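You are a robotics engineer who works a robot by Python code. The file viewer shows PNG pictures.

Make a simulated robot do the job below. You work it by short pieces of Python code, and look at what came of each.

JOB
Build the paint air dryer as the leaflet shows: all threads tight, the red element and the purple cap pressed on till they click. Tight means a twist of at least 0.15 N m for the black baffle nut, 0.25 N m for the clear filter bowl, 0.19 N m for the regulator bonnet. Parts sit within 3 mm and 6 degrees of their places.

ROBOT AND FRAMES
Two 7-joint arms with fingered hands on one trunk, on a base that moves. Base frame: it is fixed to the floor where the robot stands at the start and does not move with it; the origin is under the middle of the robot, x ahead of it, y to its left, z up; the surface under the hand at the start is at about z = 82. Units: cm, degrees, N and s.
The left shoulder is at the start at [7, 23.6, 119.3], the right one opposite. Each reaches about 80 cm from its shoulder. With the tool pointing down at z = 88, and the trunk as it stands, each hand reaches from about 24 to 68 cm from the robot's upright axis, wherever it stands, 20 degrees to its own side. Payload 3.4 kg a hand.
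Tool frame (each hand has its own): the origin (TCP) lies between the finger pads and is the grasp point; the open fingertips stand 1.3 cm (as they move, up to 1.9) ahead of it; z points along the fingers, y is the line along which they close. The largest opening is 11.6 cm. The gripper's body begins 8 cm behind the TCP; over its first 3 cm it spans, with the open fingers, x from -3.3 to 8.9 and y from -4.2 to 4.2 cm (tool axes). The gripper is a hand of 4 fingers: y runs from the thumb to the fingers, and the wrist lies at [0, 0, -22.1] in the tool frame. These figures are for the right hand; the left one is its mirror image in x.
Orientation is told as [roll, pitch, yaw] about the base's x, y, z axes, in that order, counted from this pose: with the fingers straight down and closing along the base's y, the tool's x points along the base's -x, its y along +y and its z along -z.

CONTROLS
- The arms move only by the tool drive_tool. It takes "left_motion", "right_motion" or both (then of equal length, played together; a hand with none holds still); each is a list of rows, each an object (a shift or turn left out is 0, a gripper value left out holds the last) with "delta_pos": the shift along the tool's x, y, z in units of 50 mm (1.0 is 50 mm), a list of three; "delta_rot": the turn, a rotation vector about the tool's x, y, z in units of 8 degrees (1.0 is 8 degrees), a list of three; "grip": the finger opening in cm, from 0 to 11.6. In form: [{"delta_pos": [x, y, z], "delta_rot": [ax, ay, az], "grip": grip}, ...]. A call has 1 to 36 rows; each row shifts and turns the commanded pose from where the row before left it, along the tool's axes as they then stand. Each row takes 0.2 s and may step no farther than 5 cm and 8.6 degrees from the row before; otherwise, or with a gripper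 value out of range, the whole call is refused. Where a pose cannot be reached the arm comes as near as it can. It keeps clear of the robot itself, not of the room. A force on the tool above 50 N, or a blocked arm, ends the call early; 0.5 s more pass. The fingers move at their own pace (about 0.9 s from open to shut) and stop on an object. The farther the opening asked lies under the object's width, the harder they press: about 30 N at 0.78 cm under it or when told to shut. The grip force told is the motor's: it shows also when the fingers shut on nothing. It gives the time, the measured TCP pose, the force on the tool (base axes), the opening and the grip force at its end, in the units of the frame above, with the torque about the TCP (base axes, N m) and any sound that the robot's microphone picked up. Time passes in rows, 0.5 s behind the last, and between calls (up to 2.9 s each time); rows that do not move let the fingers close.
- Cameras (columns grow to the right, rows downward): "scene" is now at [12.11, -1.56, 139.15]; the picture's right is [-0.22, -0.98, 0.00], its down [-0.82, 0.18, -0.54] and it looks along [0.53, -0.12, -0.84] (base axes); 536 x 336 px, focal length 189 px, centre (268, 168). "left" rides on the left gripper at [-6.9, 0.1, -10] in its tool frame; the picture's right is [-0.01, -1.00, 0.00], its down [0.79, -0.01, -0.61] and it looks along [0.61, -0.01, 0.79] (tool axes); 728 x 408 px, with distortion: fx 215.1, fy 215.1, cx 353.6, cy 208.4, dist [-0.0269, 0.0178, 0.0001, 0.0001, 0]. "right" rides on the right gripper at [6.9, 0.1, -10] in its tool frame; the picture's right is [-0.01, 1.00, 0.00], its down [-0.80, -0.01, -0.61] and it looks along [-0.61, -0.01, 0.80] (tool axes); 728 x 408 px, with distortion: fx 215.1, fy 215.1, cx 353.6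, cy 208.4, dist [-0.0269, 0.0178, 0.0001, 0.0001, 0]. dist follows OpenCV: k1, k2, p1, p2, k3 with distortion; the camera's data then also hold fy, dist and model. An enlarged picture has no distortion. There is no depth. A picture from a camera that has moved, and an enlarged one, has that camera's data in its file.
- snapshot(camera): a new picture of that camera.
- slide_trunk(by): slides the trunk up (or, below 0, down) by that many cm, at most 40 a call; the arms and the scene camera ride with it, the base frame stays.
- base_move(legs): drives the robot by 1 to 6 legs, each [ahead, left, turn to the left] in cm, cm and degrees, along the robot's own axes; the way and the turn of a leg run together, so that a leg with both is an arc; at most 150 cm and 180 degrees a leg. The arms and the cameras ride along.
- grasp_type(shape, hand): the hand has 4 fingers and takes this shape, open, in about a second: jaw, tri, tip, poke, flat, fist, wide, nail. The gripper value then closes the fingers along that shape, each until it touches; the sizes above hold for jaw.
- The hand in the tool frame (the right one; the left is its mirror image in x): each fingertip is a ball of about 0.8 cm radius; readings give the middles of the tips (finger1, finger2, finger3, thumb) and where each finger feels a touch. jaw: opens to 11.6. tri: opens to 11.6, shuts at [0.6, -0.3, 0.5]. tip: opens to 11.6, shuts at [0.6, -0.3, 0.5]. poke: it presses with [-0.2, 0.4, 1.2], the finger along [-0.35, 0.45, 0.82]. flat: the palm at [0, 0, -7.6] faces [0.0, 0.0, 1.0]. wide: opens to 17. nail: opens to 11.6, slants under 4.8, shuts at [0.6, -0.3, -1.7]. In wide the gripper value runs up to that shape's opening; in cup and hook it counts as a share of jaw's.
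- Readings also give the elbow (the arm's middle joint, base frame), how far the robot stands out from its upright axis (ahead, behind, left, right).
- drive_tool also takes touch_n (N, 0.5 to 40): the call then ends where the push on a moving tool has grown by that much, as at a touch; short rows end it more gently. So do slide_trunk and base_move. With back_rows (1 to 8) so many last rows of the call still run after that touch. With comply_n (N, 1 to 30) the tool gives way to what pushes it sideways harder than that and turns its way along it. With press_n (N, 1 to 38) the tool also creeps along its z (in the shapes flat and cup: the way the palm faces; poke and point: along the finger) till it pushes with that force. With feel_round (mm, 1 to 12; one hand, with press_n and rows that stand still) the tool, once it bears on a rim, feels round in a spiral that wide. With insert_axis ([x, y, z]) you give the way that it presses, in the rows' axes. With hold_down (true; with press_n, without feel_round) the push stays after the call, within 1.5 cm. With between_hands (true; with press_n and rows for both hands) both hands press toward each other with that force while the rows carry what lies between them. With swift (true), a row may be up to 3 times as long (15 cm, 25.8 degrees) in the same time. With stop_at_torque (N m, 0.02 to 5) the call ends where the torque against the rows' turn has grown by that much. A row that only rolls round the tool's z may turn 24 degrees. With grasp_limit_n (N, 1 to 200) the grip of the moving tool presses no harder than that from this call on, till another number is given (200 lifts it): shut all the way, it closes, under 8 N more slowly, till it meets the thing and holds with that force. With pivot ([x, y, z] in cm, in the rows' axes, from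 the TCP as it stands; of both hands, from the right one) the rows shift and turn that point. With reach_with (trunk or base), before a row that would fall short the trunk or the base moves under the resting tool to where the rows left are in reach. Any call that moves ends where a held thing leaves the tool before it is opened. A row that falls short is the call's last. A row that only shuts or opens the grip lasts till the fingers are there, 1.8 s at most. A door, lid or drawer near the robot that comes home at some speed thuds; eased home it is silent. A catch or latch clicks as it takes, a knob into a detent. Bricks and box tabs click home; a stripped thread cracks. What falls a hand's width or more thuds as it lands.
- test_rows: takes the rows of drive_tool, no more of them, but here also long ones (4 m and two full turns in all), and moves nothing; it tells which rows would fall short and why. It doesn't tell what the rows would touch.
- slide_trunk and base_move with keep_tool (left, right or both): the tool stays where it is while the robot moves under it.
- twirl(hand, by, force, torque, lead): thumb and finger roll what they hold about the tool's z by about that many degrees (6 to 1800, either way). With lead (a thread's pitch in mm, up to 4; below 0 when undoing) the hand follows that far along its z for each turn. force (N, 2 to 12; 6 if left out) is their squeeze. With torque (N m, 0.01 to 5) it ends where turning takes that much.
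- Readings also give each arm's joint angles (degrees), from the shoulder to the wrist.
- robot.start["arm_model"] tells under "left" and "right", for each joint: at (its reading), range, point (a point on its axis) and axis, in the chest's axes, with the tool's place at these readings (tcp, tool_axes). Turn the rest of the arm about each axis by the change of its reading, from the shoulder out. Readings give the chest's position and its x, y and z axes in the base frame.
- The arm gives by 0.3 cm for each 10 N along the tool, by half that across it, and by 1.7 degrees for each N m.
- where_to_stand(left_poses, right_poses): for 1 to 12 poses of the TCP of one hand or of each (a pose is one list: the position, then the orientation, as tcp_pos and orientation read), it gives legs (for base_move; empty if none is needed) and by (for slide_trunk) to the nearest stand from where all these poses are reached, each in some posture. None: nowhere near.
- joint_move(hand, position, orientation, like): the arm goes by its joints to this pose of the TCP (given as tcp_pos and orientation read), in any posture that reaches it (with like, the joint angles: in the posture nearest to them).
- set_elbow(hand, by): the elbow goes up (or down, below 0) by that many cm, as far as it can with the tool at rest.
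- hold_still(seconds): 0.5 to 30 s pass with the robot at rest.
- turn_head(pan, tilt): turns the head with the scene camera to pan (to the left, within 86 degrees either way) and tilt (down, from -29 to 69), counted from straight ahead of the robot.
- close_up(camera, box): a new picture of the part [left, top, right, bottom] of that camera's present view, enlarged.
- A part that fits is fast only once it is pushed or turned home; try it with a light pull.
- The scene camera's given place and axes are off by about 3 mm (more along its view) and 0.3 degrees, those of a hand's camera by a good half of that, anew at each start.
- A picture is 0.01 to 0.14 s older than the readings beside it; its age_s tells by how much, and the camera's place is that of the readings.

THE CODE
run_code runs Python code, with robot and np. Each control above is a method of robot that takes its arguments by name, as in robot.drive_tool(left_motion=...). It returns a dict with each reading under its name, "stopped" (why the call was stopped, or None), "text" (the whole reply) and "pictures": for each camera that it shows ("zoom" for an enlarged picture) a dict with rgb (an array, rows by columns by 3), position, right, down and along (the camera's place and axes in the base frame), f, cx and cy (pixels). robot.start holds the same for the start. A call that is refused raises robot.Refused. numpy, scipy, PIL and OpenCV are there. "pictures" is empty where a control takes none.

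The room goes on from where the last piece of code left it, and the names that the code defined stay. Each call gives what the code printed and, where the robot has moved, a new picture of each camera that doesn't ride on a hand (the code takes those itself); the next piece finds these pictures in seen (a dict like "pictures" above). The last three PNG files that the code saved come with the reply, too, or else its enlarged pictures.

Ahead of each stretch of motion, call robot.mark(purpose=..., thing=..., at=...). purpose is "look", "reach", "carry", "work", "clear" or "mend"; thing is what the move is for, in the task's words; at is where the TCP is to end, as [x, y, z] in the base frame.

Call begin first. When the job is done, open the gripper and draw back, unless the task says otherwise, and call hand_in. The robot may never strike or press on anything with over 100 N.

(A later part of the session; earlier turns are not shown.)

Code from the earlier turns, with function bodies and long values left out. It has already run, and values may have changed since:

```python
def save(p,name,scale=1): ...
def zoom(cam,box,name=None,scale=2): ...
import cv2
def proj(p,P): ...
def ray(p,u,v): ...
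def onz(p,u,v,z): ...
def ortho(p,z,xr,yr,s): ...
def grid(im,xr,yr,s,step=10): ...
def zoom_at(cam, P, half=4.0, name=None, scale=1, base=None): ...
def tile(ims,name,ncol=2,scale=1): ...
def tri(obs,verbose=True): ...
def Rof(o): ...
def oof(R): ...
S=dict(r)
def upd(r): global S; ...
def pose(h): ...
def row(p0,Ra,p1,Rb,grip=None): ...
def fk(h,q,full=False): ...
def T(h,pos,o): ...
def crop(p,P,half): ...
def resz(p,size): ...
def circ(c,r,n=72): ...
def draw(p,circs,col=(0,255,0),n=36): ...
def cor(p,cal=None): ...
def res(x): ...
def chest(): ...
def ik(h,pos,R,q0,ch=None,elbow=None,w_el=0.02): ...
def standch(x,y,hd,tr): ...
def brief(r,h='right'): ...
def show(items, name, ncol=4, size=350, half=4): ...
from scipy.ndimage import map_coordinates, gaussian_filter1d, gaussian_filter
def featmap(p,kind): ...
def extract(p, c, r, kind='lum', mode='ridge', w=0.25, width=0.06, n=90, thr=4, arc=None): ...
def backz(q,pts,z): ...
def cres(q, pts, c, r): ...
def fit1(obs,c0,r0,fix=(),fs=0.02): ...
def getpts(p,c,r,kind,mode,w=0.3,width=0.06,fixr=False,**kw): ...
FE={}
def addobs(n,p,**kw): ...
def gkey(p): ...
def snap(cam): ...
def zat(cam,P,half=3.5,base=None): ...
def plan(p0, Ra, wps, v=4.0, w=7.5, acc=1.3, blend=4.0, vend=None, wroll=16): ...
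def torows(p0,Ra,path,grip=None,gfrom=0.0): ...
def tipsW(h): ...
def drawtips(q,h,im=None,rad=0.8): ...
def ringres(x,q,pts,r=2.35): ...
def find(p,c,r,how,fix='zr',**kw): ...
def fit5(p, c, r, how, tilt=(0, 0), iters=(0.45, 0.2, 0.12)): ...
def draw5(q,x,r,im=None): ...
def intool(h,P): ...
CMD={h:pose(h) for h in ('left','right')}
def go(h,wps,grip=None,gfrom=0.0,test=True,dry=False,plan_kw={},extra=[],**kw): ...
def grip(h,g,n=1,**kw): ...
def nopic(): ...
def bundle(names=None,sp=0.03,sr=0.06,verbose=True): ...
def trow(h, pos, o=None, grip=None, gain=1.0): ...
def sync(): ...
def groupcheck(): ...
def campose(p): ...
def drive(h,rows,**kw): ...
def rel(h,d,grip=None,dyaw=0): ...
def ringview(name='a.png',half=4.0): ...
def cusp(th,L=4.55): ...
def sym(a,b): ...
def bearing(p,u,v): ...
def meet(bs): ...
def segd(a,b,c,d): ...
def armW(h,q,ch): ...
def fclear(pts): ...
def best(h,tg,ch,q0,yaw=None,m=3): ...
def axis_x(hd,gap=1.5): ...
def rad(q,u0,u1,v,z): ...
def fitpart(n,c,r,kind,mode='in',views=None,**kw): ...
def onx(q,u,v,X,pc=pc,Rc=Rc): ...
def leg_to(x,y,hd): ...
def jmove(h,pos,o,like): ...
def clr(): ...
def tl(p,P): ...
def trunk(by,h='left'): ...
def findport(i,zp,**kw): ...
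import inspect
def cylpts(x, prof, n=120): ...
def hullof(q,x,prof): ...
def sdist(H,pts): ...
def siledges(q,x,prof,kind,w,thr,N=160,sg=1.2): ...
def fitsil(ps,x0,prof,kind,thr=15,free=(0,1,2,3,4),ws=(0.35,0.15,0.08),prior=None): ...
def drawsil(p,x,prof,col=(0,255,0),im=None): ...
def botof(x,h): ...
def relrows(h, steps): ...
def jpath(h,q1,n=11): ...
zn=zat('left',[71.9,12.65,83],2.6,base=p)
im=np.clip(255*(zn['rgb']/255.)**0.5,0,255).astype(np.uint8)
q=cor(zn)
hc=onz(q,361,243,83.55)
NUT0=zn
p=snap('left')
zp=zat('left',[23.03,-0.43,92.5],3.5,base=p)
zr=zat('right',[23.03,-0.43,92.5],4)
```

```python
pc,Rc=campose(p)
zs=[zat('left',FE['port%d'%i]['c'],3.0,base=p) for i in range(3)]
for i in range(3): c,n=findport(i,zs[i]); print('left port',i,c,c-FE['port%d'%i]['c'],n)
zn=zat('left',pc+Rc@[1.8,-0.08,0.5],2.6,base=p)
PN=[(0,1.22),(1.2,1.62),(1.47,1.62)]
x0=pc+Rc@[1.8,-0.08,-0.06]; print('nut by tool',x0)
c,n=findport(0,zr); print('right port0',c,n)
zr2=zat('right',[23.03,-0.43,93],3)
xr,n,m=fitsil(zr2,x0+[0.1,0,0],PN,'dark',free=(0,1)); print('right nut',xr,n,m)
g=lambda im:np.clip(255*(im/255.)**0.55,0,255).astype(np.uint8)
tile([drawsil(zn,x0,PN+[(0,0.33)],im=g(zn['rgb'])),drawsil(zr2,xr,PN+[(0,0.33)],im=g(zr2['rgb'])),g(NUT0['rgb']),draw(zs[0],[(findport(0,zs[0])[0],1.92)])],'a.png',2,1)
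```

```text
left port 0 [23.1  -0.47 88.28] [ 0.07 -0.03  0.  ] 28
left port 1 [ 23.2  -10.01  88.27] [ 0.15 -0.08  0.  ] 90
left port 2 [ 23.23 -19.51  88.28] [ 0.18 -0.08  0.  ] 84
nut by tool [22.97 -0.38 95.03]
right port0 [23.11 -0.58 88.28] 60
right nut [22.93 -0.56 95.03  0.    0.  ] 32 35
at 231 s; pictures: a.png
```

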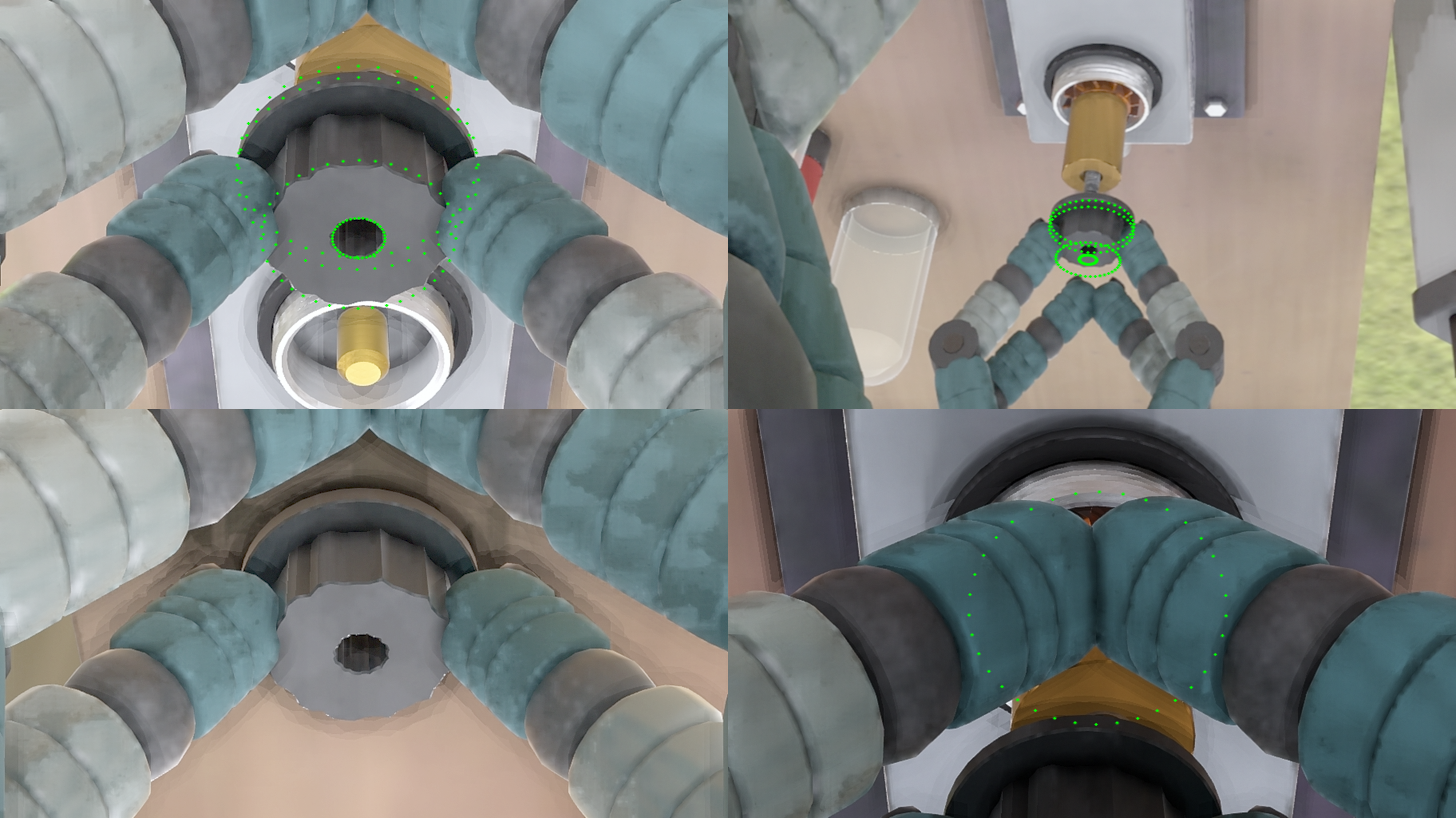

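```python
z0_=CMD['left'][0][2]
r=drive('left',relrows('left',[[0.17,-0.02,-0.2],[0,0,-0.3],[0,0,-0.2]]+[[0,0,-0.12]]*10),touch_n=2.5)
print(z0_-pose('left')[0][2])
p=snap('left'); zp=zat('left',[23.03,-0.43,92.5],3,base=p); zr=zat('right',[23.03,-0.43,92.5],2.6)
tile([g(zp['rgb']),g(zr['rgb'])],'a.png',2,1)
```

```text
t=235.9 left pos [23.1, 1.44, 93.61] ori [-0.2, -0.2, 89.8] F [1.2, 2.9, -0.9] T [0.0, 0.01, 0.01] open 1.30 gf 10.1 stopped=stopped in row 11 (left hand): the force on the tool changed by as much as was asked; the commanded pose now lies on the row's line, as far along as the tool got
   left_touch: [-, [1.9, 1.17, 0.4], [1.9, -1.36, 0.4], -]
   left joints allow a turn about the tool's z of: [350.0, -30.0]
   stopped in row 11 (left hand): the force on the tool changed by as much as was asked; the commanded pose now lies on the row's line, as far along as the tool got
   picture pose [22.98  1.45 93.55] [-0.43 -0.24 89.92] minus commanded [-0.12  0.01 -0.06]
1.2900000000000063
at 238 s; pictures: scene, a.png
```

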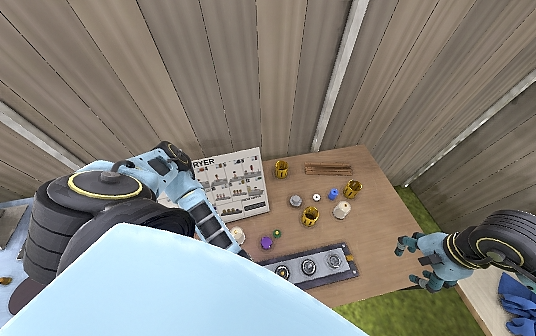

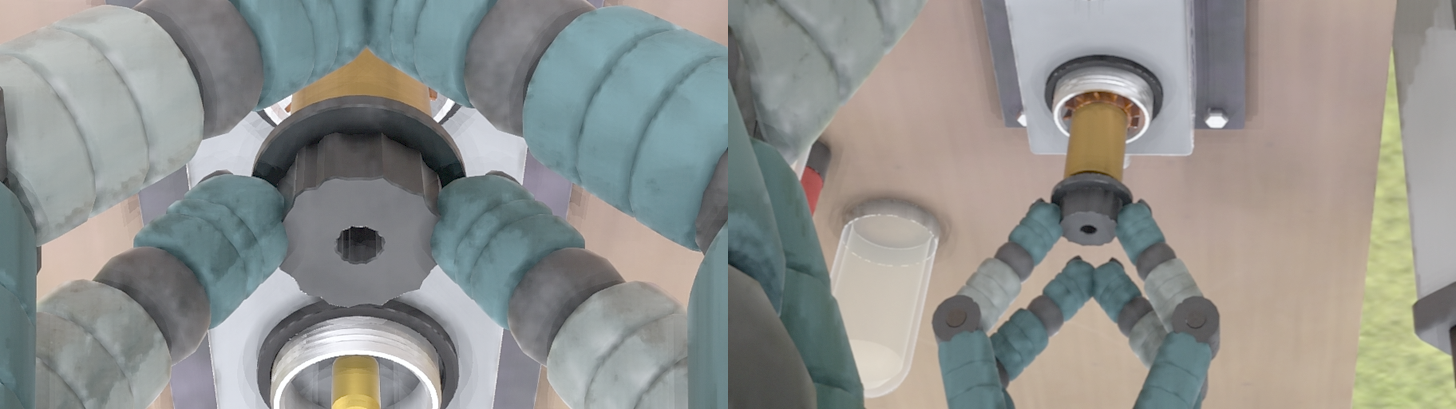

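```python
def still(h,n=1,sec=0.5,pr=True):
    F=[];T=[]
    for i in range(n):
        r=robot.hold_still(seconds=sec); upd(r); F.append(r[h+'_mean force']); T.append(r[h+'_wrist_torque'])
    F=np.mean(F,0); T=np.mean(T,0)
    if pr: print('mean F',F,'T',np.round(T,3).tolist(),r[h+'_tcp_pos'],r[h+'_orientation'])
    return F,T
still('left')
pc,Rc=campose(p); x0=pc+Rc@[1.8,-0.08,-0.06]
zn=zat('left',pc+Rc@[1.8,-0.08,0.5],2.6,base=p)
tile([drawsil(zn,x0,PN+[(0,0.33)],im=g(zn['rgb']))],'a.png',1,1)
```

```text
mean F [ 0.9   1.91 -0.45] T [0.03, 0.0, 0.02] [23.1, 1.45, 93.61] [-0.2, -0.2, 89.8]
at 241 s; pictures: scene, a.png
```

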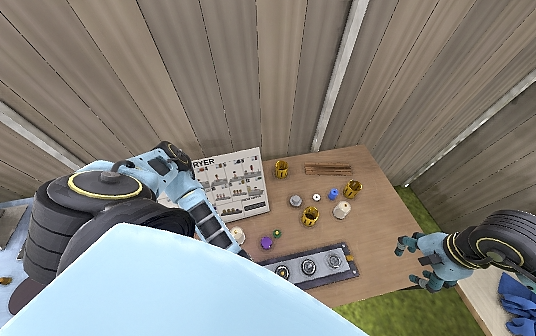

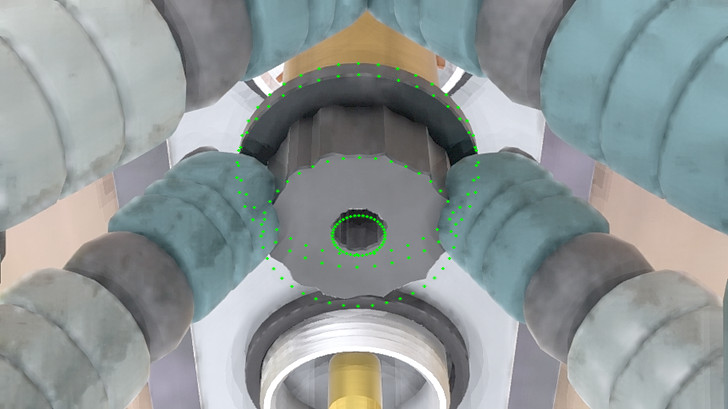

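```python
def turn(h,angles,piv,shift=None,**kw):
    rows=[{'delta_rot':[0,0,a/8.]} for a in angles]
    if shift is not None: rows[0]['delta_pos']=(CMD[h][1].T@np.array(shift,float)/5).tolist()
    p0,R0=CMD[h]; y0=oof(pose(h)[1])[2]; z0=pose(h)[0][2]
    if piv is not None: kw['pivot']=[float(a) for a in piv]
    r=robot.drive_tool(**{h+'_motion':rows},**kw); brief(r,h); CMD[h]=pose(h)
    p,R=pose(h); pv=np.zeros(3) if piv is None else np.array(piv,float)
    print('   yaw',round(y0,1),'->',round(oof(R)[2],1),'dz',round(p[2]-z0,2),'pivot at',p+R@pv)
    return r
def axT(h,F,T,c):
    p=pose(h)[0]; d=(p-np.array(c))/100; return T[2]+d[0]*F[1]-d[1]*F[0]
robot.mark(purpose='work',thing='black baffle nut',at=[23.03,1.47,93.0])
PV=[1.92,-0.04,0]
try:
    r=turn('left',[4,8]+[12]*8+[8,4],PV,shift=[0.03,0.05,0],press_n=3,stop_at_torque=0.18,grasp_limit_n=16)
except robot.Refused as e: print(e)
```

```text
row 3 steps farther than a row can; nothing moved
at 241 s; pictures: scene
```

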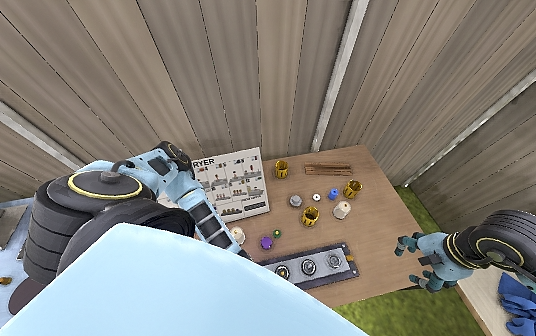

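```python
r=turn('left',[4]+[8.5]*13+[5],PV,shift=[0.03,0.05,0],press_n=3,stop_at_torque=0.18,grasp_limit_n=16)
print(S.get('left_mean force'))
p=snap('left'); pc,Rc=campose(p); x0=pc+Rc@[1.8,-0.08,-0.06]
zn=zat('left',pc+Rc@[1.8,-0.08,0.5],2.6,base=p); zr=zat('right',[23.03,-0.43,92.5],2.6)
tile([drawsil(zn,x0,PN+[(0,0.33)],im=g(zn['rgb'])),g(zr['rgb'])],'a.png',2,1)
```

```text
t=246.8 left pos [24.79, -1.32, 93.53] ori [0.2, 0.3, -29.8] F [2.4, 0.9, 2.1] T [0.06, 0.0, -0.01] open 1.27 gf 16.0 stopped=None
   left_touch: [-, [1.86, 1.26, 0.49], [1.83, -1.12, 0.45], -]
   left joints allow a turn about the tool's z of: [230.0, -160.0]
   yaw 89.8 -> -29.8 dz -0.08 pivot at [23.1  -0.4  93.54]
None
at 248 s; pictures: scene, a.png
```

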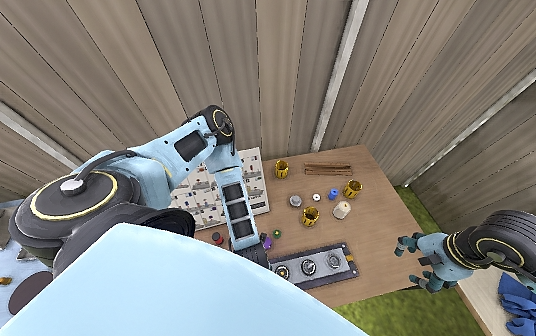

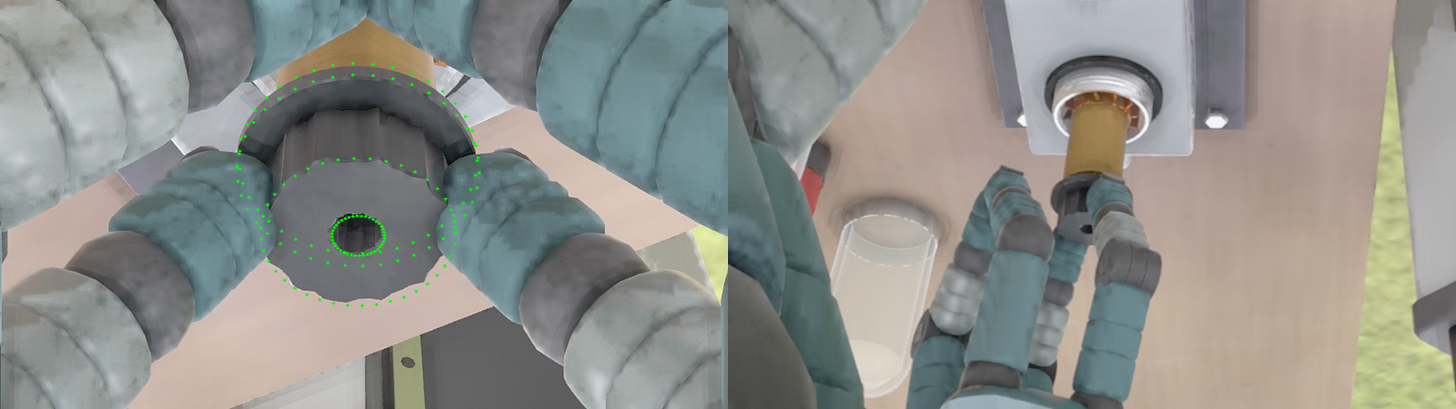

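```python
BOXN=None
def nutz(tag):
    z=zat('right',[23.03,-0.43,92.5],1.5); NZ[tag]=z
    F=gaussian_filter(featmap(z,'yel'),1.0); q=cor(z); u,v=proj(q,np.array([23.08,-0.55-1.62,92.0])); u=int(u)
    col=F[int(v)-25:int(v)+25,u-6:u+7].mean(1); gg=-np.gradient(col); j=gg.argmax(); j=j+0.5*(gg[j-1]-gg[j+1])/(gg[j-1]-2*gg[j]+gg[j+1])
    vv=int(v)-25+j+0.5; d=ray(q,u,vv); d=d[1] if isinstance(d,tuple) else d; t=(-0.55-1.62-q['position'][1])/d[1]
    zz=q['position'][2]+t*d[2]; print('   flange bottom z',round(zz,3)); return zz
NZ={}
nutz(120)
r=turn('left',[4]+[8.5]*25+[4],PV,shift=[0.04,0.02,0],press_n=3,stop_at_torque=0.18,grasp_limit_n=16)
nutz(340)
p=snap('left'); pc,Rc=campose(p); x0=pc+Rc@[1.8,-0.08,-0.06]
zn=zat('left',pc+Rc@[1.8,-0.08,0.5],2.6,base=p)
tile([drawsil(zn,x0,PN+[(0,0.33)],im=g(zn['rgb'])),g(NZ[120]['rgb']),g(NZ[340]['rgb'])],'a.png',2,1)
```

```text
flange bottom z 91.895
t=256.8 left pos [22.48, 1.37, 93.17] ori [0.0, 0.1, 109.6] F [1.8, 0.5, 3.1] T [-0.03, -0.03, 0.06] open 1.27 gf 16.2 stopped=None
   left_touch: [-, [1.83, 1.22, 0.46], [1.91, -1.34, 0.48], -]
   left joints allow a turn about the tool's z of: [10.0, -360.0]
   yaw -29.8 -> 109.6 dz -0.36 pivot at [23.16 -0.43 93.17]
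   flange bottom z 91.842
at 258 s; pictures: scene, a.png
```

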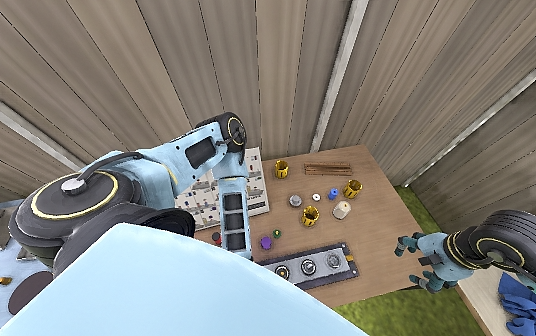

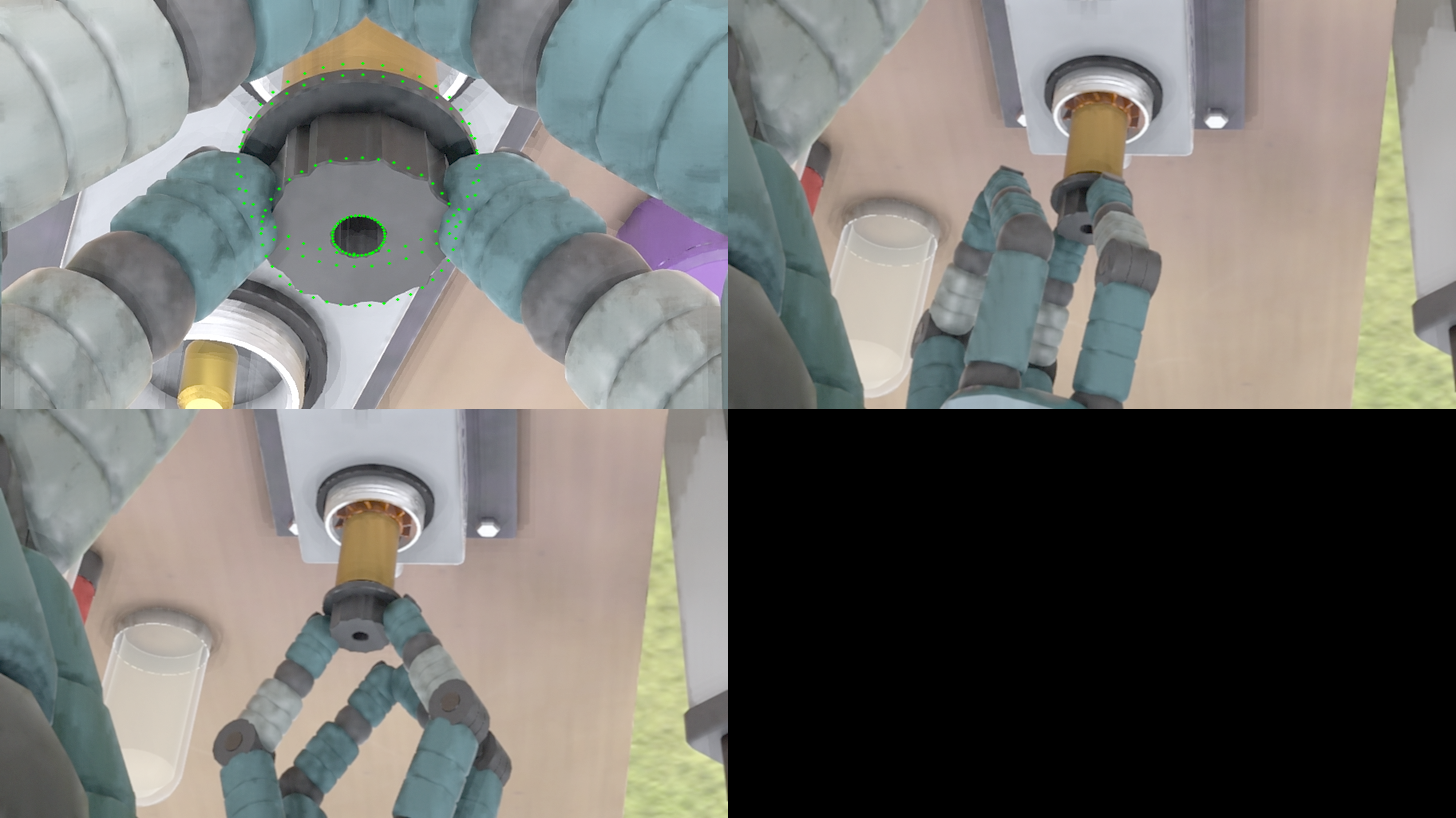

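```python
zz=zat('left',pc+Rc@[0.5,-0.08,1.8],1.2,base=p); q=cor(zz)
ax=pc+Rc@[1.88,-0.06,0]; print(ax)
cs=[]
im=g(zz['rgb']).copy()
for z,r_,col in ((91.84,1.62,(0,255,0)),(91.42,1.18,(255,0,0))):
    for u,v in proj(q,circ(np.array([ax[0],ax[1],z]),r_,40)): cv2.circle(im,(int(u),int(v)),1,col,-1)
tile([im],'a.png',1,1.5)
```

```text
[23.09 -0.28 93.37]
at 260 s; pictures: a.png
```

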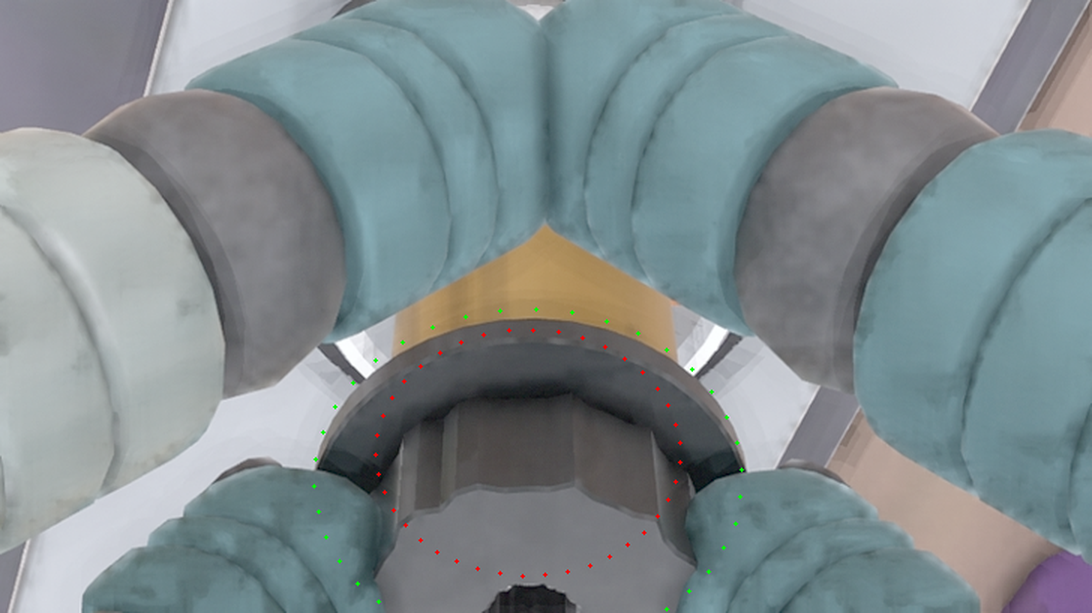

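```python
def ramp(total,top,acc=None):
    acc=acc or top/3.; s=np.sign(total); T=abs(total); n=1
    while True:
        v=np.minimum(top,np.minimum(acc*np.arange(1,n+1),acc*np.arange(n,0,-1)))
        if v.sum()>=T: break
        n+=1
    return list(s*v*T/v.sum())
r=grip('left',3.8,1)
r=turn('left',ramp(-350,17),PV,swift=True)
p=snap('left'); pc,Rc=campose(p); x0=pc+Rc@[1.8,-0.08,-0.06]
zn=zat('left',pc+Rc@[1.8,-0.08,0.5],2.6,base=p); nutz('open')
tile([drawsil(zn,x0,PN+[(0,0.33)],im=g(zn['rgb'])),g(NZ['open']['rgb'])],'a.png',2,1)
```

```text
t=263.9 left pos [22.59, 1.34, 93.13] ori [0.1, -0.1, 109.8] F [0.1, 0.2, -0.2] T [0.0, -0.05, -0.01] open 3.81 gf 0.1 stopped=None
   left_mean force: [0.22, 0.15, 0.91]
   left joints allow a turn about the tool's z of: [10.0, -360.0]
   measured-commanded [ 0.11 -0.03 -0.04]
   picture pose [22.58  1.33 93.09] [ -0.02  -0.27 109.76] minus commanded [ 0.1  -0.04 -0.08]
t=269.1 left pos [22.98, 1.58, 93.21] ori [0.0, 0.1, 100.2] F [0.3, -0.3, -0.5] T [-0.01, 0.01, -0.02] open 3.82 gf 0.0 stopped=None
   left joints allow a turn about the tool's z of: [360.0, -20.0]
   yaw 109.8 -> 100.2 dz 0.08 pivot at [23.36 -0.3  93.21]
   flange bottom z 91.849
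at 269 s; pictures: scene, a.png
```

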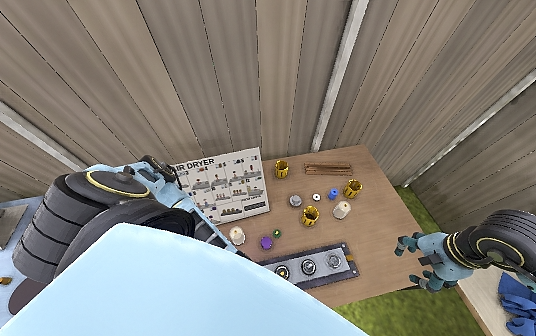

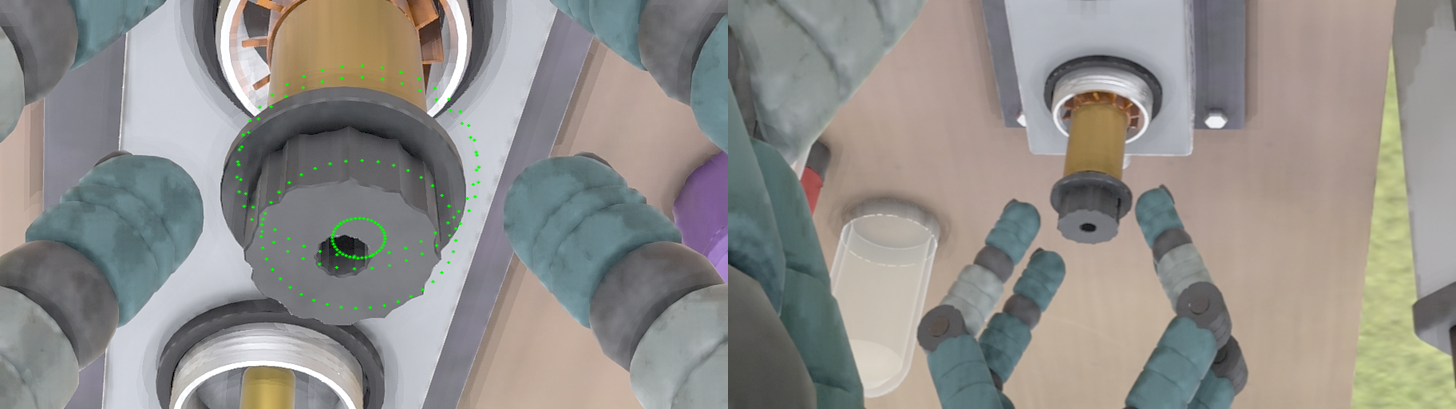

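```python
def nuttool(p):
    z0=zat('left',FE['port0']['c'],3.0,base=p); z1=zat('left',FE['port1']['c'],3.0,base=p)
    c0,n0=findport(0,z0); c1,n1=findport(1,z1); print('ports',c0,n0,c1,n1)
    pc,Rc=campose(p); zn=zat('left',pc+Rc@[1.9,0,0.3],1.2,base=p)
    how=dict(kind='dark',mode='in',width=0.02,w=0.25,thr=6)
    return c0,zn
c0,zn2=nuttool(p)
q=cor(zn)
for z in (93.2,93.3,93.4,93.5): P=onz(q,343,256,z); print(P,tl(zn,P))
print(campose(p)[0]); nopic()
```

```text
ports [23.11 -0.38 88.28] 64 [23.14 -9.9  88.27] 90
[23.13 -0.43 93.2 ] [ 2.09  0.12 -0.07]
[23.11 -0.34 93.3 ] [ 2.    0.12 -0.17]
[23.1  -0.25 93.4 ] [ 1.91  0.11 -0.27]
[23.08 -0.17 93.5 ] [ 1.82  0.11 -0.37]
[22.87  1.64 93.13]
at 269 s; pictures: n.png
```

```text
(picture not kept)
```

```python
r=drive('left',[{'delta_pos':[0.12/5,0.16/5,-0.12/5]},{'grip':0.4}],grasp_limit_n=16)
PV=[1.92,-0.04,0]
r=turn('left',[4]+[8.5]*20+[4],PV,press_n=3,stop_at_torque=0.18,grasp_limit_n=16); nutz('b')
if not r['stopped']:
    F=np.array(r['left_force']); 
    r=turn('left',[4]+[8.5]*20+[4],PV,shift=[F[0]*0.02,F[1]*0.02,0],press_n=3,stop_at_torque=0.18,grasp_limit_n=16); nutz('c')
p=snap('left'); pc,Rc=campose(p); x0=pc+Rc@[1.8,-0.08,-0.06]
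zn=zat('left',pc+Rc@[1.8,-0.08,0.5],2.6,base=p); zr=zat('right',[23.03,-0.43,92.5],1.5)
tile([drawsil(zn,x0,PN+[(0,0.33)],im=g(zn['rgb'])),g(zr['rgb'])],'a.png',2,1)
```

```text
t=274.3 left pos [22.78, 1.32, 93.35] ori [0.0, 0.1, 100.2] F [0.4, -0.3, -0.3] T [0.05, 0.03, -0.01] open 1.30 gf 16.2 stopped=None
   left_touch: [-, [1.82, 1.23, 0.43], [1.91, -1.27, 0.33], -]
   left joints allow a turn about the tool's z of: [360.0, -20.0]
   measured-commanded [-0.06 -0.11  0.02]
   picture pose [22.8   1.41 93.3 ] [ -0.35   0.05 100.2 ] minus commanded [-0.05 -0.02 -0.03]
t=279.7 left pos [23.58, -2.16, 93.26] ori [-0.1, 0.3, -78.1] F [-1.1, 1.2, 3.0] T [0.04, -0.02, 0.03] open 1.30 gf 16.3 stopped=None
   left_touch: [-, [1.8, 1.29, 0.47], [1.84, -1.33, 0.38], -]
   left joints allow a turn about the tool's z of: [190.0, -210.0]
   yaw 100.2 -> -78.1 dz -0.09 pivot at [23.14 -0.29 93.27]
   flange bottom z 91.065
t=285.5 left pos [22.73, 1.35, 93.16] ori [0.0, 0.3, 104.2] F [1.4, 2.5, 1.3] T [-0.04, 0.01, 0.08] open 1.29 gf 15.8 stopped=None
   left_touch: [-, [1.81, 1.2, 0.33], [1.9, -1.26, 0.4], -]
   left joints allow a turn about the tool's z of: [10.0, -360.0]
   yaw -78.1 -> 104.2 dz -0.1 pivot at [23.24 -0.5  93.17]
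   flange bottom z 91.788
at 288 s; pictures: scene, a.png
```

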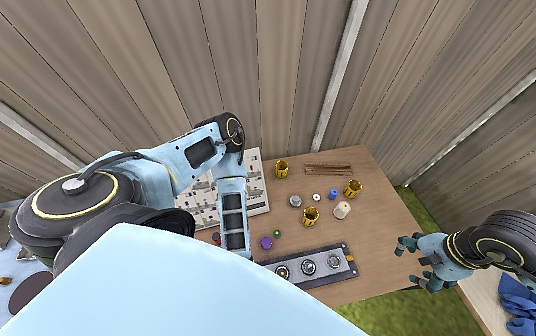

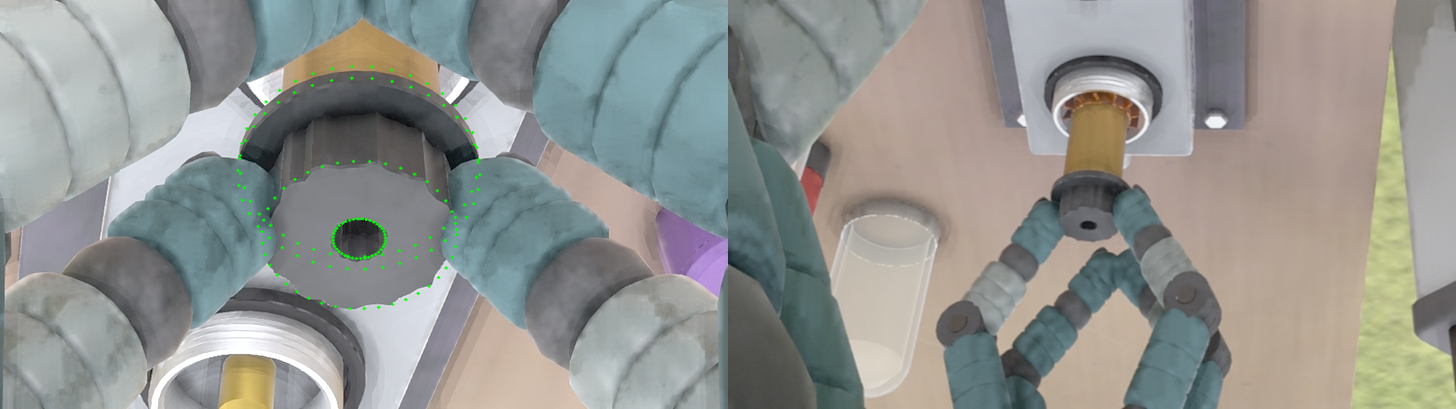

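```python
r=grip('left',3.8,1)
r=turn('left',ramp(-356,17),PV,swift=True,shift=[-0.15,-0.1,0.08])
def holetool(p):
    pc,Rc=campose(p); zn=zat('left',pc+Rc@[1.9,0,0.0],1.5,base=p)
    c,n=findport(0,zat('left',FE['port0']['c'],3.0,base=p)); c1,n1=findport(1,zat('left',FE['port1']['c'],3.0,base=p))
    ax=(c+c1+FE['port0']['c']-FE['port1']['c'])/2
    q=cor(zn); F=gaussian_filter(zn['rgb'].mean(-1),2); u,v=proj(q,pc+Rc@[1.92,-0.04,0.0]).astype(int)
    W=F[v-60:v+60,u-60:u+60]; m=W<(np.median(W)+W.min())/2
    from scipy import ndimage as ndi
    lb,n_=ndi.label(m); k=lb.ravel()[np.argmin(W+1e3*(np.hypot(*np.mgrid[-60:60,-60:60])>40))]; m=ndi.binary_fill_holes(lb==k); ys,xs=np.nonzero(m)
    uu,vv=u-60+(xs.min()+xs.max())/2+0.5,v-60+(ys.min()+ys.max())/2+0.5
    zs=np.arange(92.5,94,0.01); Ps=np.array([onz(q,uu,vv,z) for z in zs]); P=Ps[np.linalg.norm(Ps[:,:2]-ax[:2],axis=1).argmin()]
    im=g(zn['rgb']).copy(); cv2.circle(im,(int(uu),int(vv)),3,(0,255,0),-1)
    print('axis',ax,n,n1,'hole',P,'tool',tl(zn,P)); return tl(zn,P),im
t,im=holetool(snap('left')); tile([im],'a.png',1,1)
```

```text
t=290.7 left pos [22.68, 1.3, 93.13] ori [0.0, 0.2, 104.2] F [-0.5, 0.1, 0.4] T [0.0, -0.03, 0.03] open 3.79 gf 0.1 stopped=None
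   left_mean force: [0.3, 0.71, 0.57]
   left joints allow a turn about the tool's z of: [10.0, -360.0]
   picture pose [22.58  1.37 93.16] [  0.05   0.09 104.24] minus commanded [-0.15  0.02  0.  ]
t=295.8 left pos [22.71, 1.3, 93.12] ori [0.0, 0.1, 99.9] F [-0.9, 1.4, -0.3] T [0.03, 0.0, 0.01] open 3.81 gf 0.0 stopped=None
   left joints allow a turn about the tool's z of: [360.0, -20.0]
   yaw 104.2 -> 99.9 dz -0.01 pivot at [23.08 -0.58 93.12]
axis [23.16 -0.4  88.28] 63 90 hole [23.16 -0.4  93.1 ] tool [ 1.75 -0.21 -0.08]
at 296 s; pictures: scene, a.png
```

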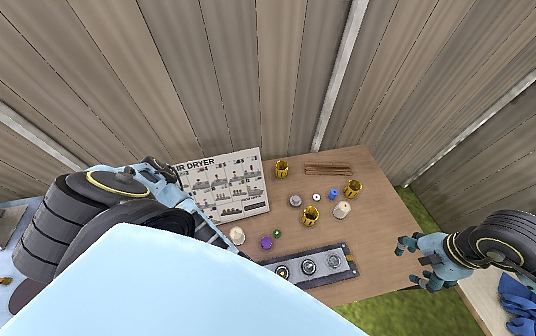

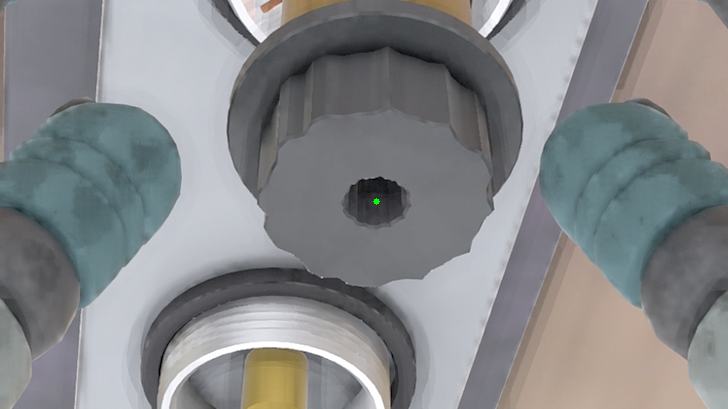

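```python
def nutstroke(t):
    d=np.array(t)-[1.9,-0.04,0.0]
    r=drive('left',[{'delta_pos':(d/5).tolist()},{'grip':0.4}],grasp_limit_n=16)
    r=turn('left',[4]+[8.5]*20+[4],PV,press_n=3,stop_at_torque=0.18,grasp_limit_n=16)
    if not r['stopped']:
        r=turn('left',[4]+[8.5]*20+[4],PV,press_n=3,stop_at_torque=0.18,grasp_limit_n=16); nutz('c')
    p=snap('left'); pc,Rc=campose(p); x0=pc+Rc@[1.8,-0.08,-0.06]
    zn=zat('left',pc+Rc@[1.8,-0.08,0.5],2.6,base=p); zr=zat('right',[23.03,-0.43,92.5],1.5)
    tile([drawsil(zn,x0,PN+[(0,0.33)],im=g(zn['rgb'])),g(zr['rgb'])],'a.png',2,1)
    return r
r=nutstroke(t)
```

```text
t=301.0 left pos [22.86, 1.47, 93.14] ori [0.0, 0.1, 99.8] F [-0.3, 0.3, 0.5] T [-0.02, 0.02, 0.01] open 0.99 gf 16.4 stopped=None
   left_touch: [-, [1.87, 1.17, 0.52], [1.85, -1.32, 0.37], -]
   left joints allow a turn about the tool's z of: [360.0, -20.0]
   picture pose [22.71  1.6  93.21] [-0.04  0.07 99.9 ] minus commanded [-0.14  0.12  0.01]
t=306.6 left pos [23.53, -2.33, 93.1] ori [0.1, 0.0, -78.0] F [1.2, -1.0, 0.4] T [0.05, -0.01, 0.01] open 1.00 gf 16.0 stopped=None
   left_touch: [-, [1.8, 1.18, 0.42], [1.88, -1.4, 0.38], -]
   left joints allow a turn about the tool's z of: [190.0, -210.0]
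   yaw 99.8 -> -78.0 dz -0.04 pivot at [23.09 -0.46 93.1 ]
t=311.7 left pos [22.67, 1.37, 93.03] ori [0.1, 0.0, 103.9] F [0.8, 0.0, 0.8] T [-0.03, 0.01, 0.0] open 0.99 gf 15.7 stopped=None
   left_touch: [-, [1.8, 1.19, 0.41], [1.87, -1.29, 0.34], -]
   left joints allow a turn about the tool's z of: [10.0, -360.0]
   yaw -78.0 -> 103.9 dz -0.07 pivot at [23.17 -0.48 93.03]
   flange bottom z 91.669
at 314 s; pictures: scene, a.png
```

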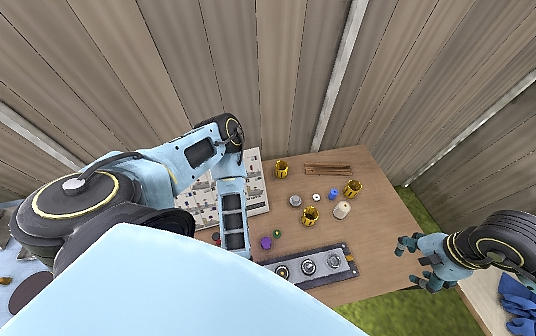

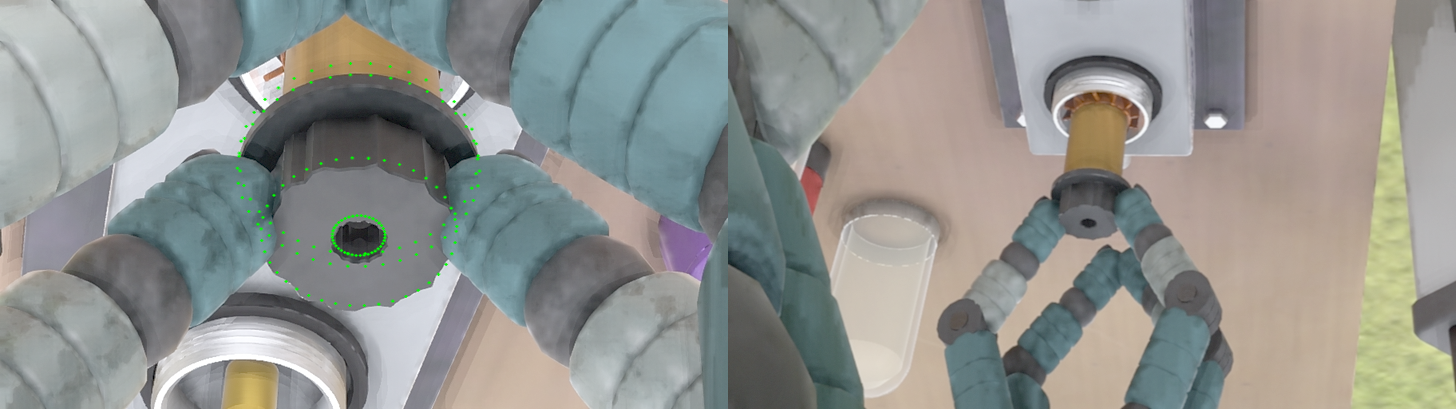

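```python
r=grip('left',3.8,1)
r=turn('left',ramp(-356,17),PV,swift=True)
t,im=holetool(snap('left')); tile([im],'b.png',1,1)
assert np.abs(t-[1.9,-0.04,0]).max()<0.35
r=nutstroke(t)
```

```text
t=316.9 left pos [22.69, 1.35, 92.99] ori [0.0, 0.1, 104.0] F [0.1, -0.1, -0.9] T [-0.01, 0.01, -0.01] open 3.90 gf 0.0 stopped=None
   left_mean force: [0.08, -0.1, 0.38]
   left joints allow a turn about the tool's z of: [10.0, -360.0]
   picture pose [22.67  1.51 93.02] [  0.03  -0.04 103.89] minus commanded [ 0.    0.14 -0.01]
t=322.0 left pos [22.74, 1.52, 93.09] ori [-0.2, 0.1, 99.9] F [0.1, -0.1, -0.5] T [0.03, -0.02, 0.01] open 3.89 gf 0.0 stopped=None
   left joints allow a turn about the tool's z of: [360.0, -20.0]
   yaw 104.0 -> 99.9 dz 0.1 pivot at [23.11 -0.36 93.09]
axis [23.19 -0.35 88.28] 60 90 hole [23.16 -0.35 93.04] tool [ 1.91 -0.1  -0.04]
t=327.2 left pos [22.79, 1.55, 93.11] ori [-0.1, -0.1, 99.7] F [-0.1, -1.1, 1.2] T [-0.02, 0.03, 0.02] open 1.24 gf 16.1 stopped=None
   left_touch: [-, [1.75, 1.4, 0.48], [1.92, -1.21, 0.41], -]
   left joints allow a turn about the tool's z of: [360.0, -20.0]
   picture pose [22.74  1.62 93.08] [-0.32 -0.13 99.79] minus commanded [-0.06  0.09 -0.05]
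t=332.8 left pos [23.51, -2.42, 93.1] ori [-0.2, 0.0, -78.1] F [-1.8, -1.9, 0.5] T [-0.02, 0.03, 0.04] open 1.25 gf 16.0 stopped=None
   left_touch: [-, [1.82, 1.26, 0.36], [1.9, -1.28, 0.51], -]
   left joints allow a turn about the tool's z of: [190.0, -210.0]
   yaw 99.7 -> -78.1 dz -0.01 pivot at [23.07 -0.55 93.1 ]
t=337.9 left pos [22.66, 1.54, 93.01] ori [0.0, 0.1, 103.9] F [-0.4, -0.6, 1.0] T [-0.03, -0.04, 0.0] open 1.25 gf 16.2 stopped=None
   left_touch: [-, [1.83, 1.18, 0.39], [1.83, -1.3, 0.51], -]
   left joints allow a turn about the tool's z of: [10.0, -360.0]
   yaw -78.1 -> 103.9 dz -0.09 pivot at [23.16 -0.31 93.01]
   flange bottom z 91.561
at 340 s; pictures: scene, b.png, a.png
```

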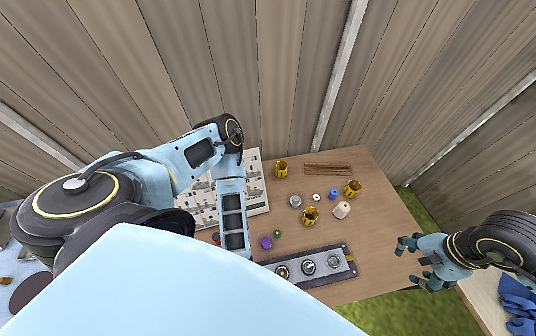

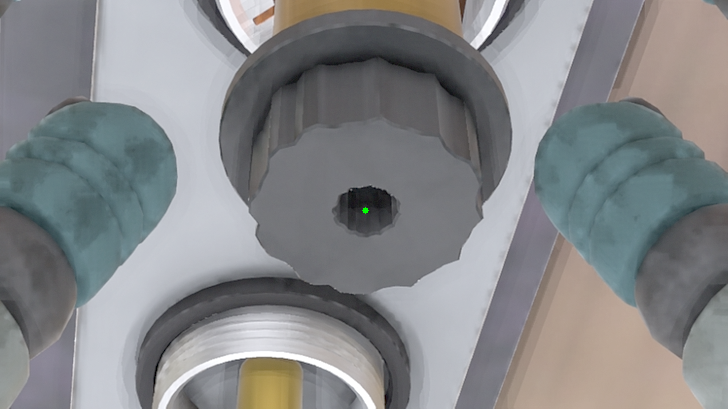

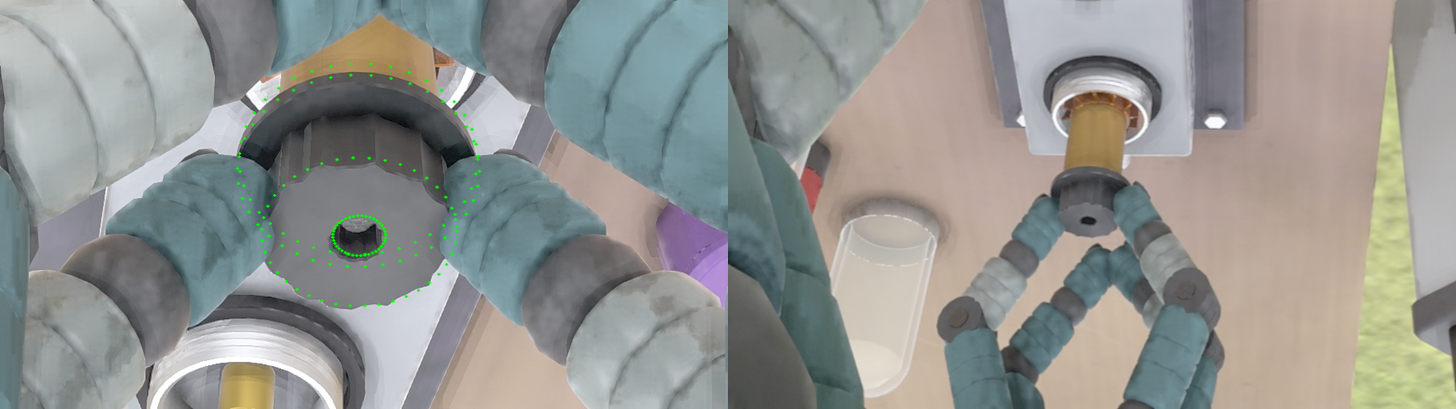

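```python
r=grip('left',3.8,1)
r=turn('left',ramp(-356,17),PV,swift=True)
p=snap('left'); pc,Rc=campose(p)
def hubtool(p,zguess):
    # hub top from the nut's outline, on the port's axis
    c,n=findport(0,zat('left',FE['port0']['c'],3.0,base=p)); c1,n1=findport(1,zat('left',FE['port1']['c'],3.0,base=p))
    ax=(c+c1+FE['port0']['c']-FE['port1']['c'])/2
    pc,Rc=campose(p); zn=zat('left',pc+Rc@[1.9,0,0.5],2.6,base=p)
    x,n,m=fitsil(zn,[ax[0],ax[1],zguess],[(0,1.19),(1.2,1.6),(1.45,1.6)],'dark',free=(2,),thr=8)
    print('axis',ax,'top',x[:3],n,m,'tool',tl(zn,x[:3])); return tl(zn,x[:3]),drawsil(zn,x,[(0,1.19),(1.2,1.6),(1.45,1.6)],im=g(zn['rgb']))
t,im=hubtool(p,92.95); tile([im],'b.png',1,1)
assert np.abs(t-[1.9,-0.04,0]).max()<0.35
r=nutstroke(t)
```

```text
t=343.1 left pos [22.7, 1.56, 92.98] ori [0.1, 0.0, 104.1] F [-0.6, -0.5, 0.2] T [0.01, -0.01, 0.0] open 3.74 gf 0.1 stopped=None
   left_mean force: [-0.21, -0.46, 0.3]
   left joints allow a turn about the tool's z of: [10.0, -360.0]
   picture pose [22.74  1.62 92.89] [ -0.23  -0.19 104.08] minus commanded [ 0.08  0.08 -0.12]
t=348.2 left pos [22.78, 1.45, 92.87] ori [-0.2, -0.2, 100.0] F [-0.7, -0.1, -0.2] T [0.03, 0.02, 0.0] open 3.79 gf 0.0 stopped=None
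   left joints allow a turn about the tool's z of: [360.0, -20.0]
   yaw 104.1 -> 100.0 dz -0.11 pivot at [23.15 -0.43 92.86]
axis [23.2  -0.59 88.28] top [23.2  -0.59 92.9 ] 69 122 tool [2.15 0.   0.12]
t=353.5 left pos [22.77, 1.29, 92.88] ori [-0.2, -0.1, 99.9] F [-1.3, 0.6, 2.0] T [-0.05, 0.03, 0.03] open 1.17 gf 16.1 stopped=None
   left_touch: [-, [1.76, 1.24, 0.54], [1.92, -1.38, 0.5], -]
   left joints allow a turn about the tool's z of: [360.0, -20.0]
   measured-commanded [-0.01  0.1   0.13]
   picture pose [22.82  1.46 92.91] [-0.34 -0.26 99.88] minus commanded [0.04 0.27 0.16]
t=359.8 left pos [23.82, -3.08, 92.94] ori [0.1, -0.4, -78.2] F [1.4, -12.0, 1.7] T [-0.03, -0.02, 0.15] open 1.11 gf 15.9 stopped=None
   left_touch: [-, [2.06, 1.12, 0.47], [2.06, -1.17, 0.4], -]
   left joints allow a turn about the tool's z of: [190.0, -210.0]
   yaw 99.9 -> -78.2 dz 0.06 pivot at [23.39 -1.21 92.93]
t=362.1 left pos [21.55, -2.92, 92.97] ori [-0.1, -1.1, -125.7] F [-8.9, -8.7, 0.1] T [-0.06, 0.13, 0.05] open 1.05 gf 16.5 stopped=stopped in row 7 (left hand): the torque grew by the amount asked; the commanded pose is now the measured one
   left_touch: [-, [2.28, 1.18, 0.99], [2.29, -1.51, 1.1], -]
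   left joints allow a turn about the tool's z of: [140.0, -250.0]
   stopped in row 7 (left hand): the torque grew by the amount asked; the commanded pose is now the measured one
   yaw -78.2 -> -125.7 dz 0.03 pivot at [22.64 -1.34 92.93]
   flange bottom z 91.391
at 364 s; pictures: scene, b.png, a.png
```

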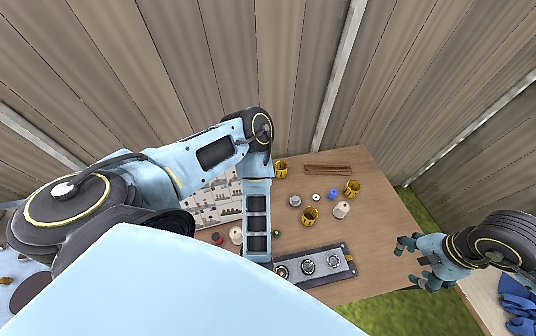

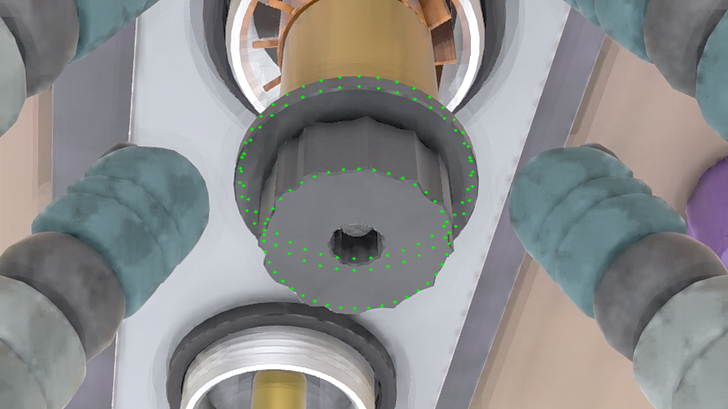

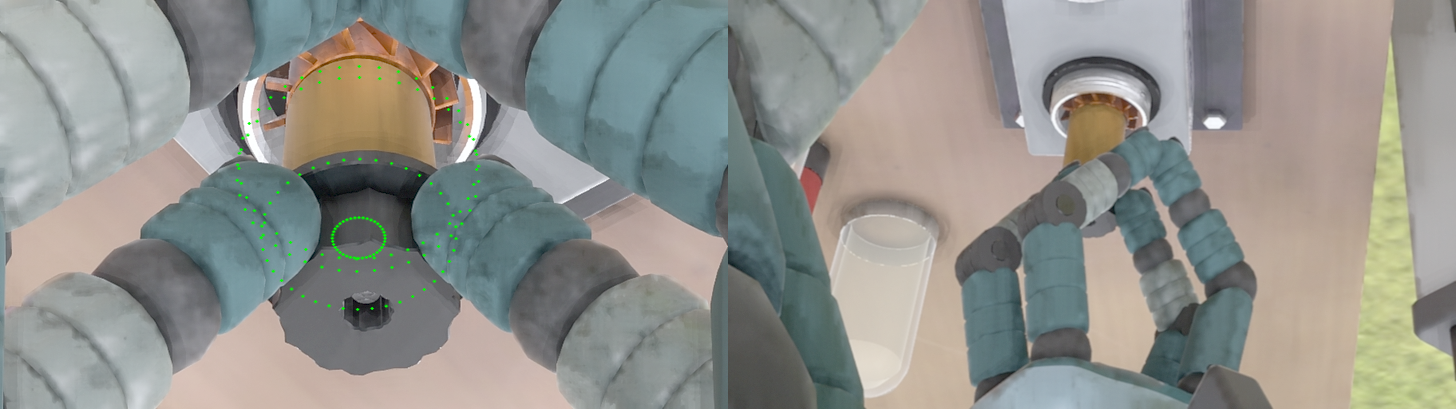

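```python
r=grip('left',3.8,1)
CMD['left']=pose('left')
p=snap('left'); pc,Rc=campose(p)
zp=zat('left',[23.03,-0.43,91.5],3.2,base=p); nutz('d')
c,n=findport(0,zat('left',FE['port0']['c'],3.0,base=p)); print(c,n,tl(p,[c[0],c[1],92.85]))
tile([g(zp['rgb']),g(NZ['d']['rgb'])],'a.png',2,1)
```

```text
t=368.3 left pos [21.57, -2.95, 92.93] ori [-0.3, -1.0, -125.8] F [0.0, 0.7, 1.0] T [0.04, -0.02, 0.02] open 3.95 gf 0.1 stopped=None
   left_mean force: [-1.32, -0.74, 0.03]
   left joints allow a turn about the tool's z of: [140.0, -250.0]
   picture pose [21.33 -2.99 92.78] [  -0.27   -0.95 -125.85] minus commanded [-0.22 -0.07 -0.19]
   flange bottom z 91.757
[22.92 -0.42 88.28] 66 [ 3.01 -0.22 -0.12]
at 368 s; pictures: scene, a.png
```

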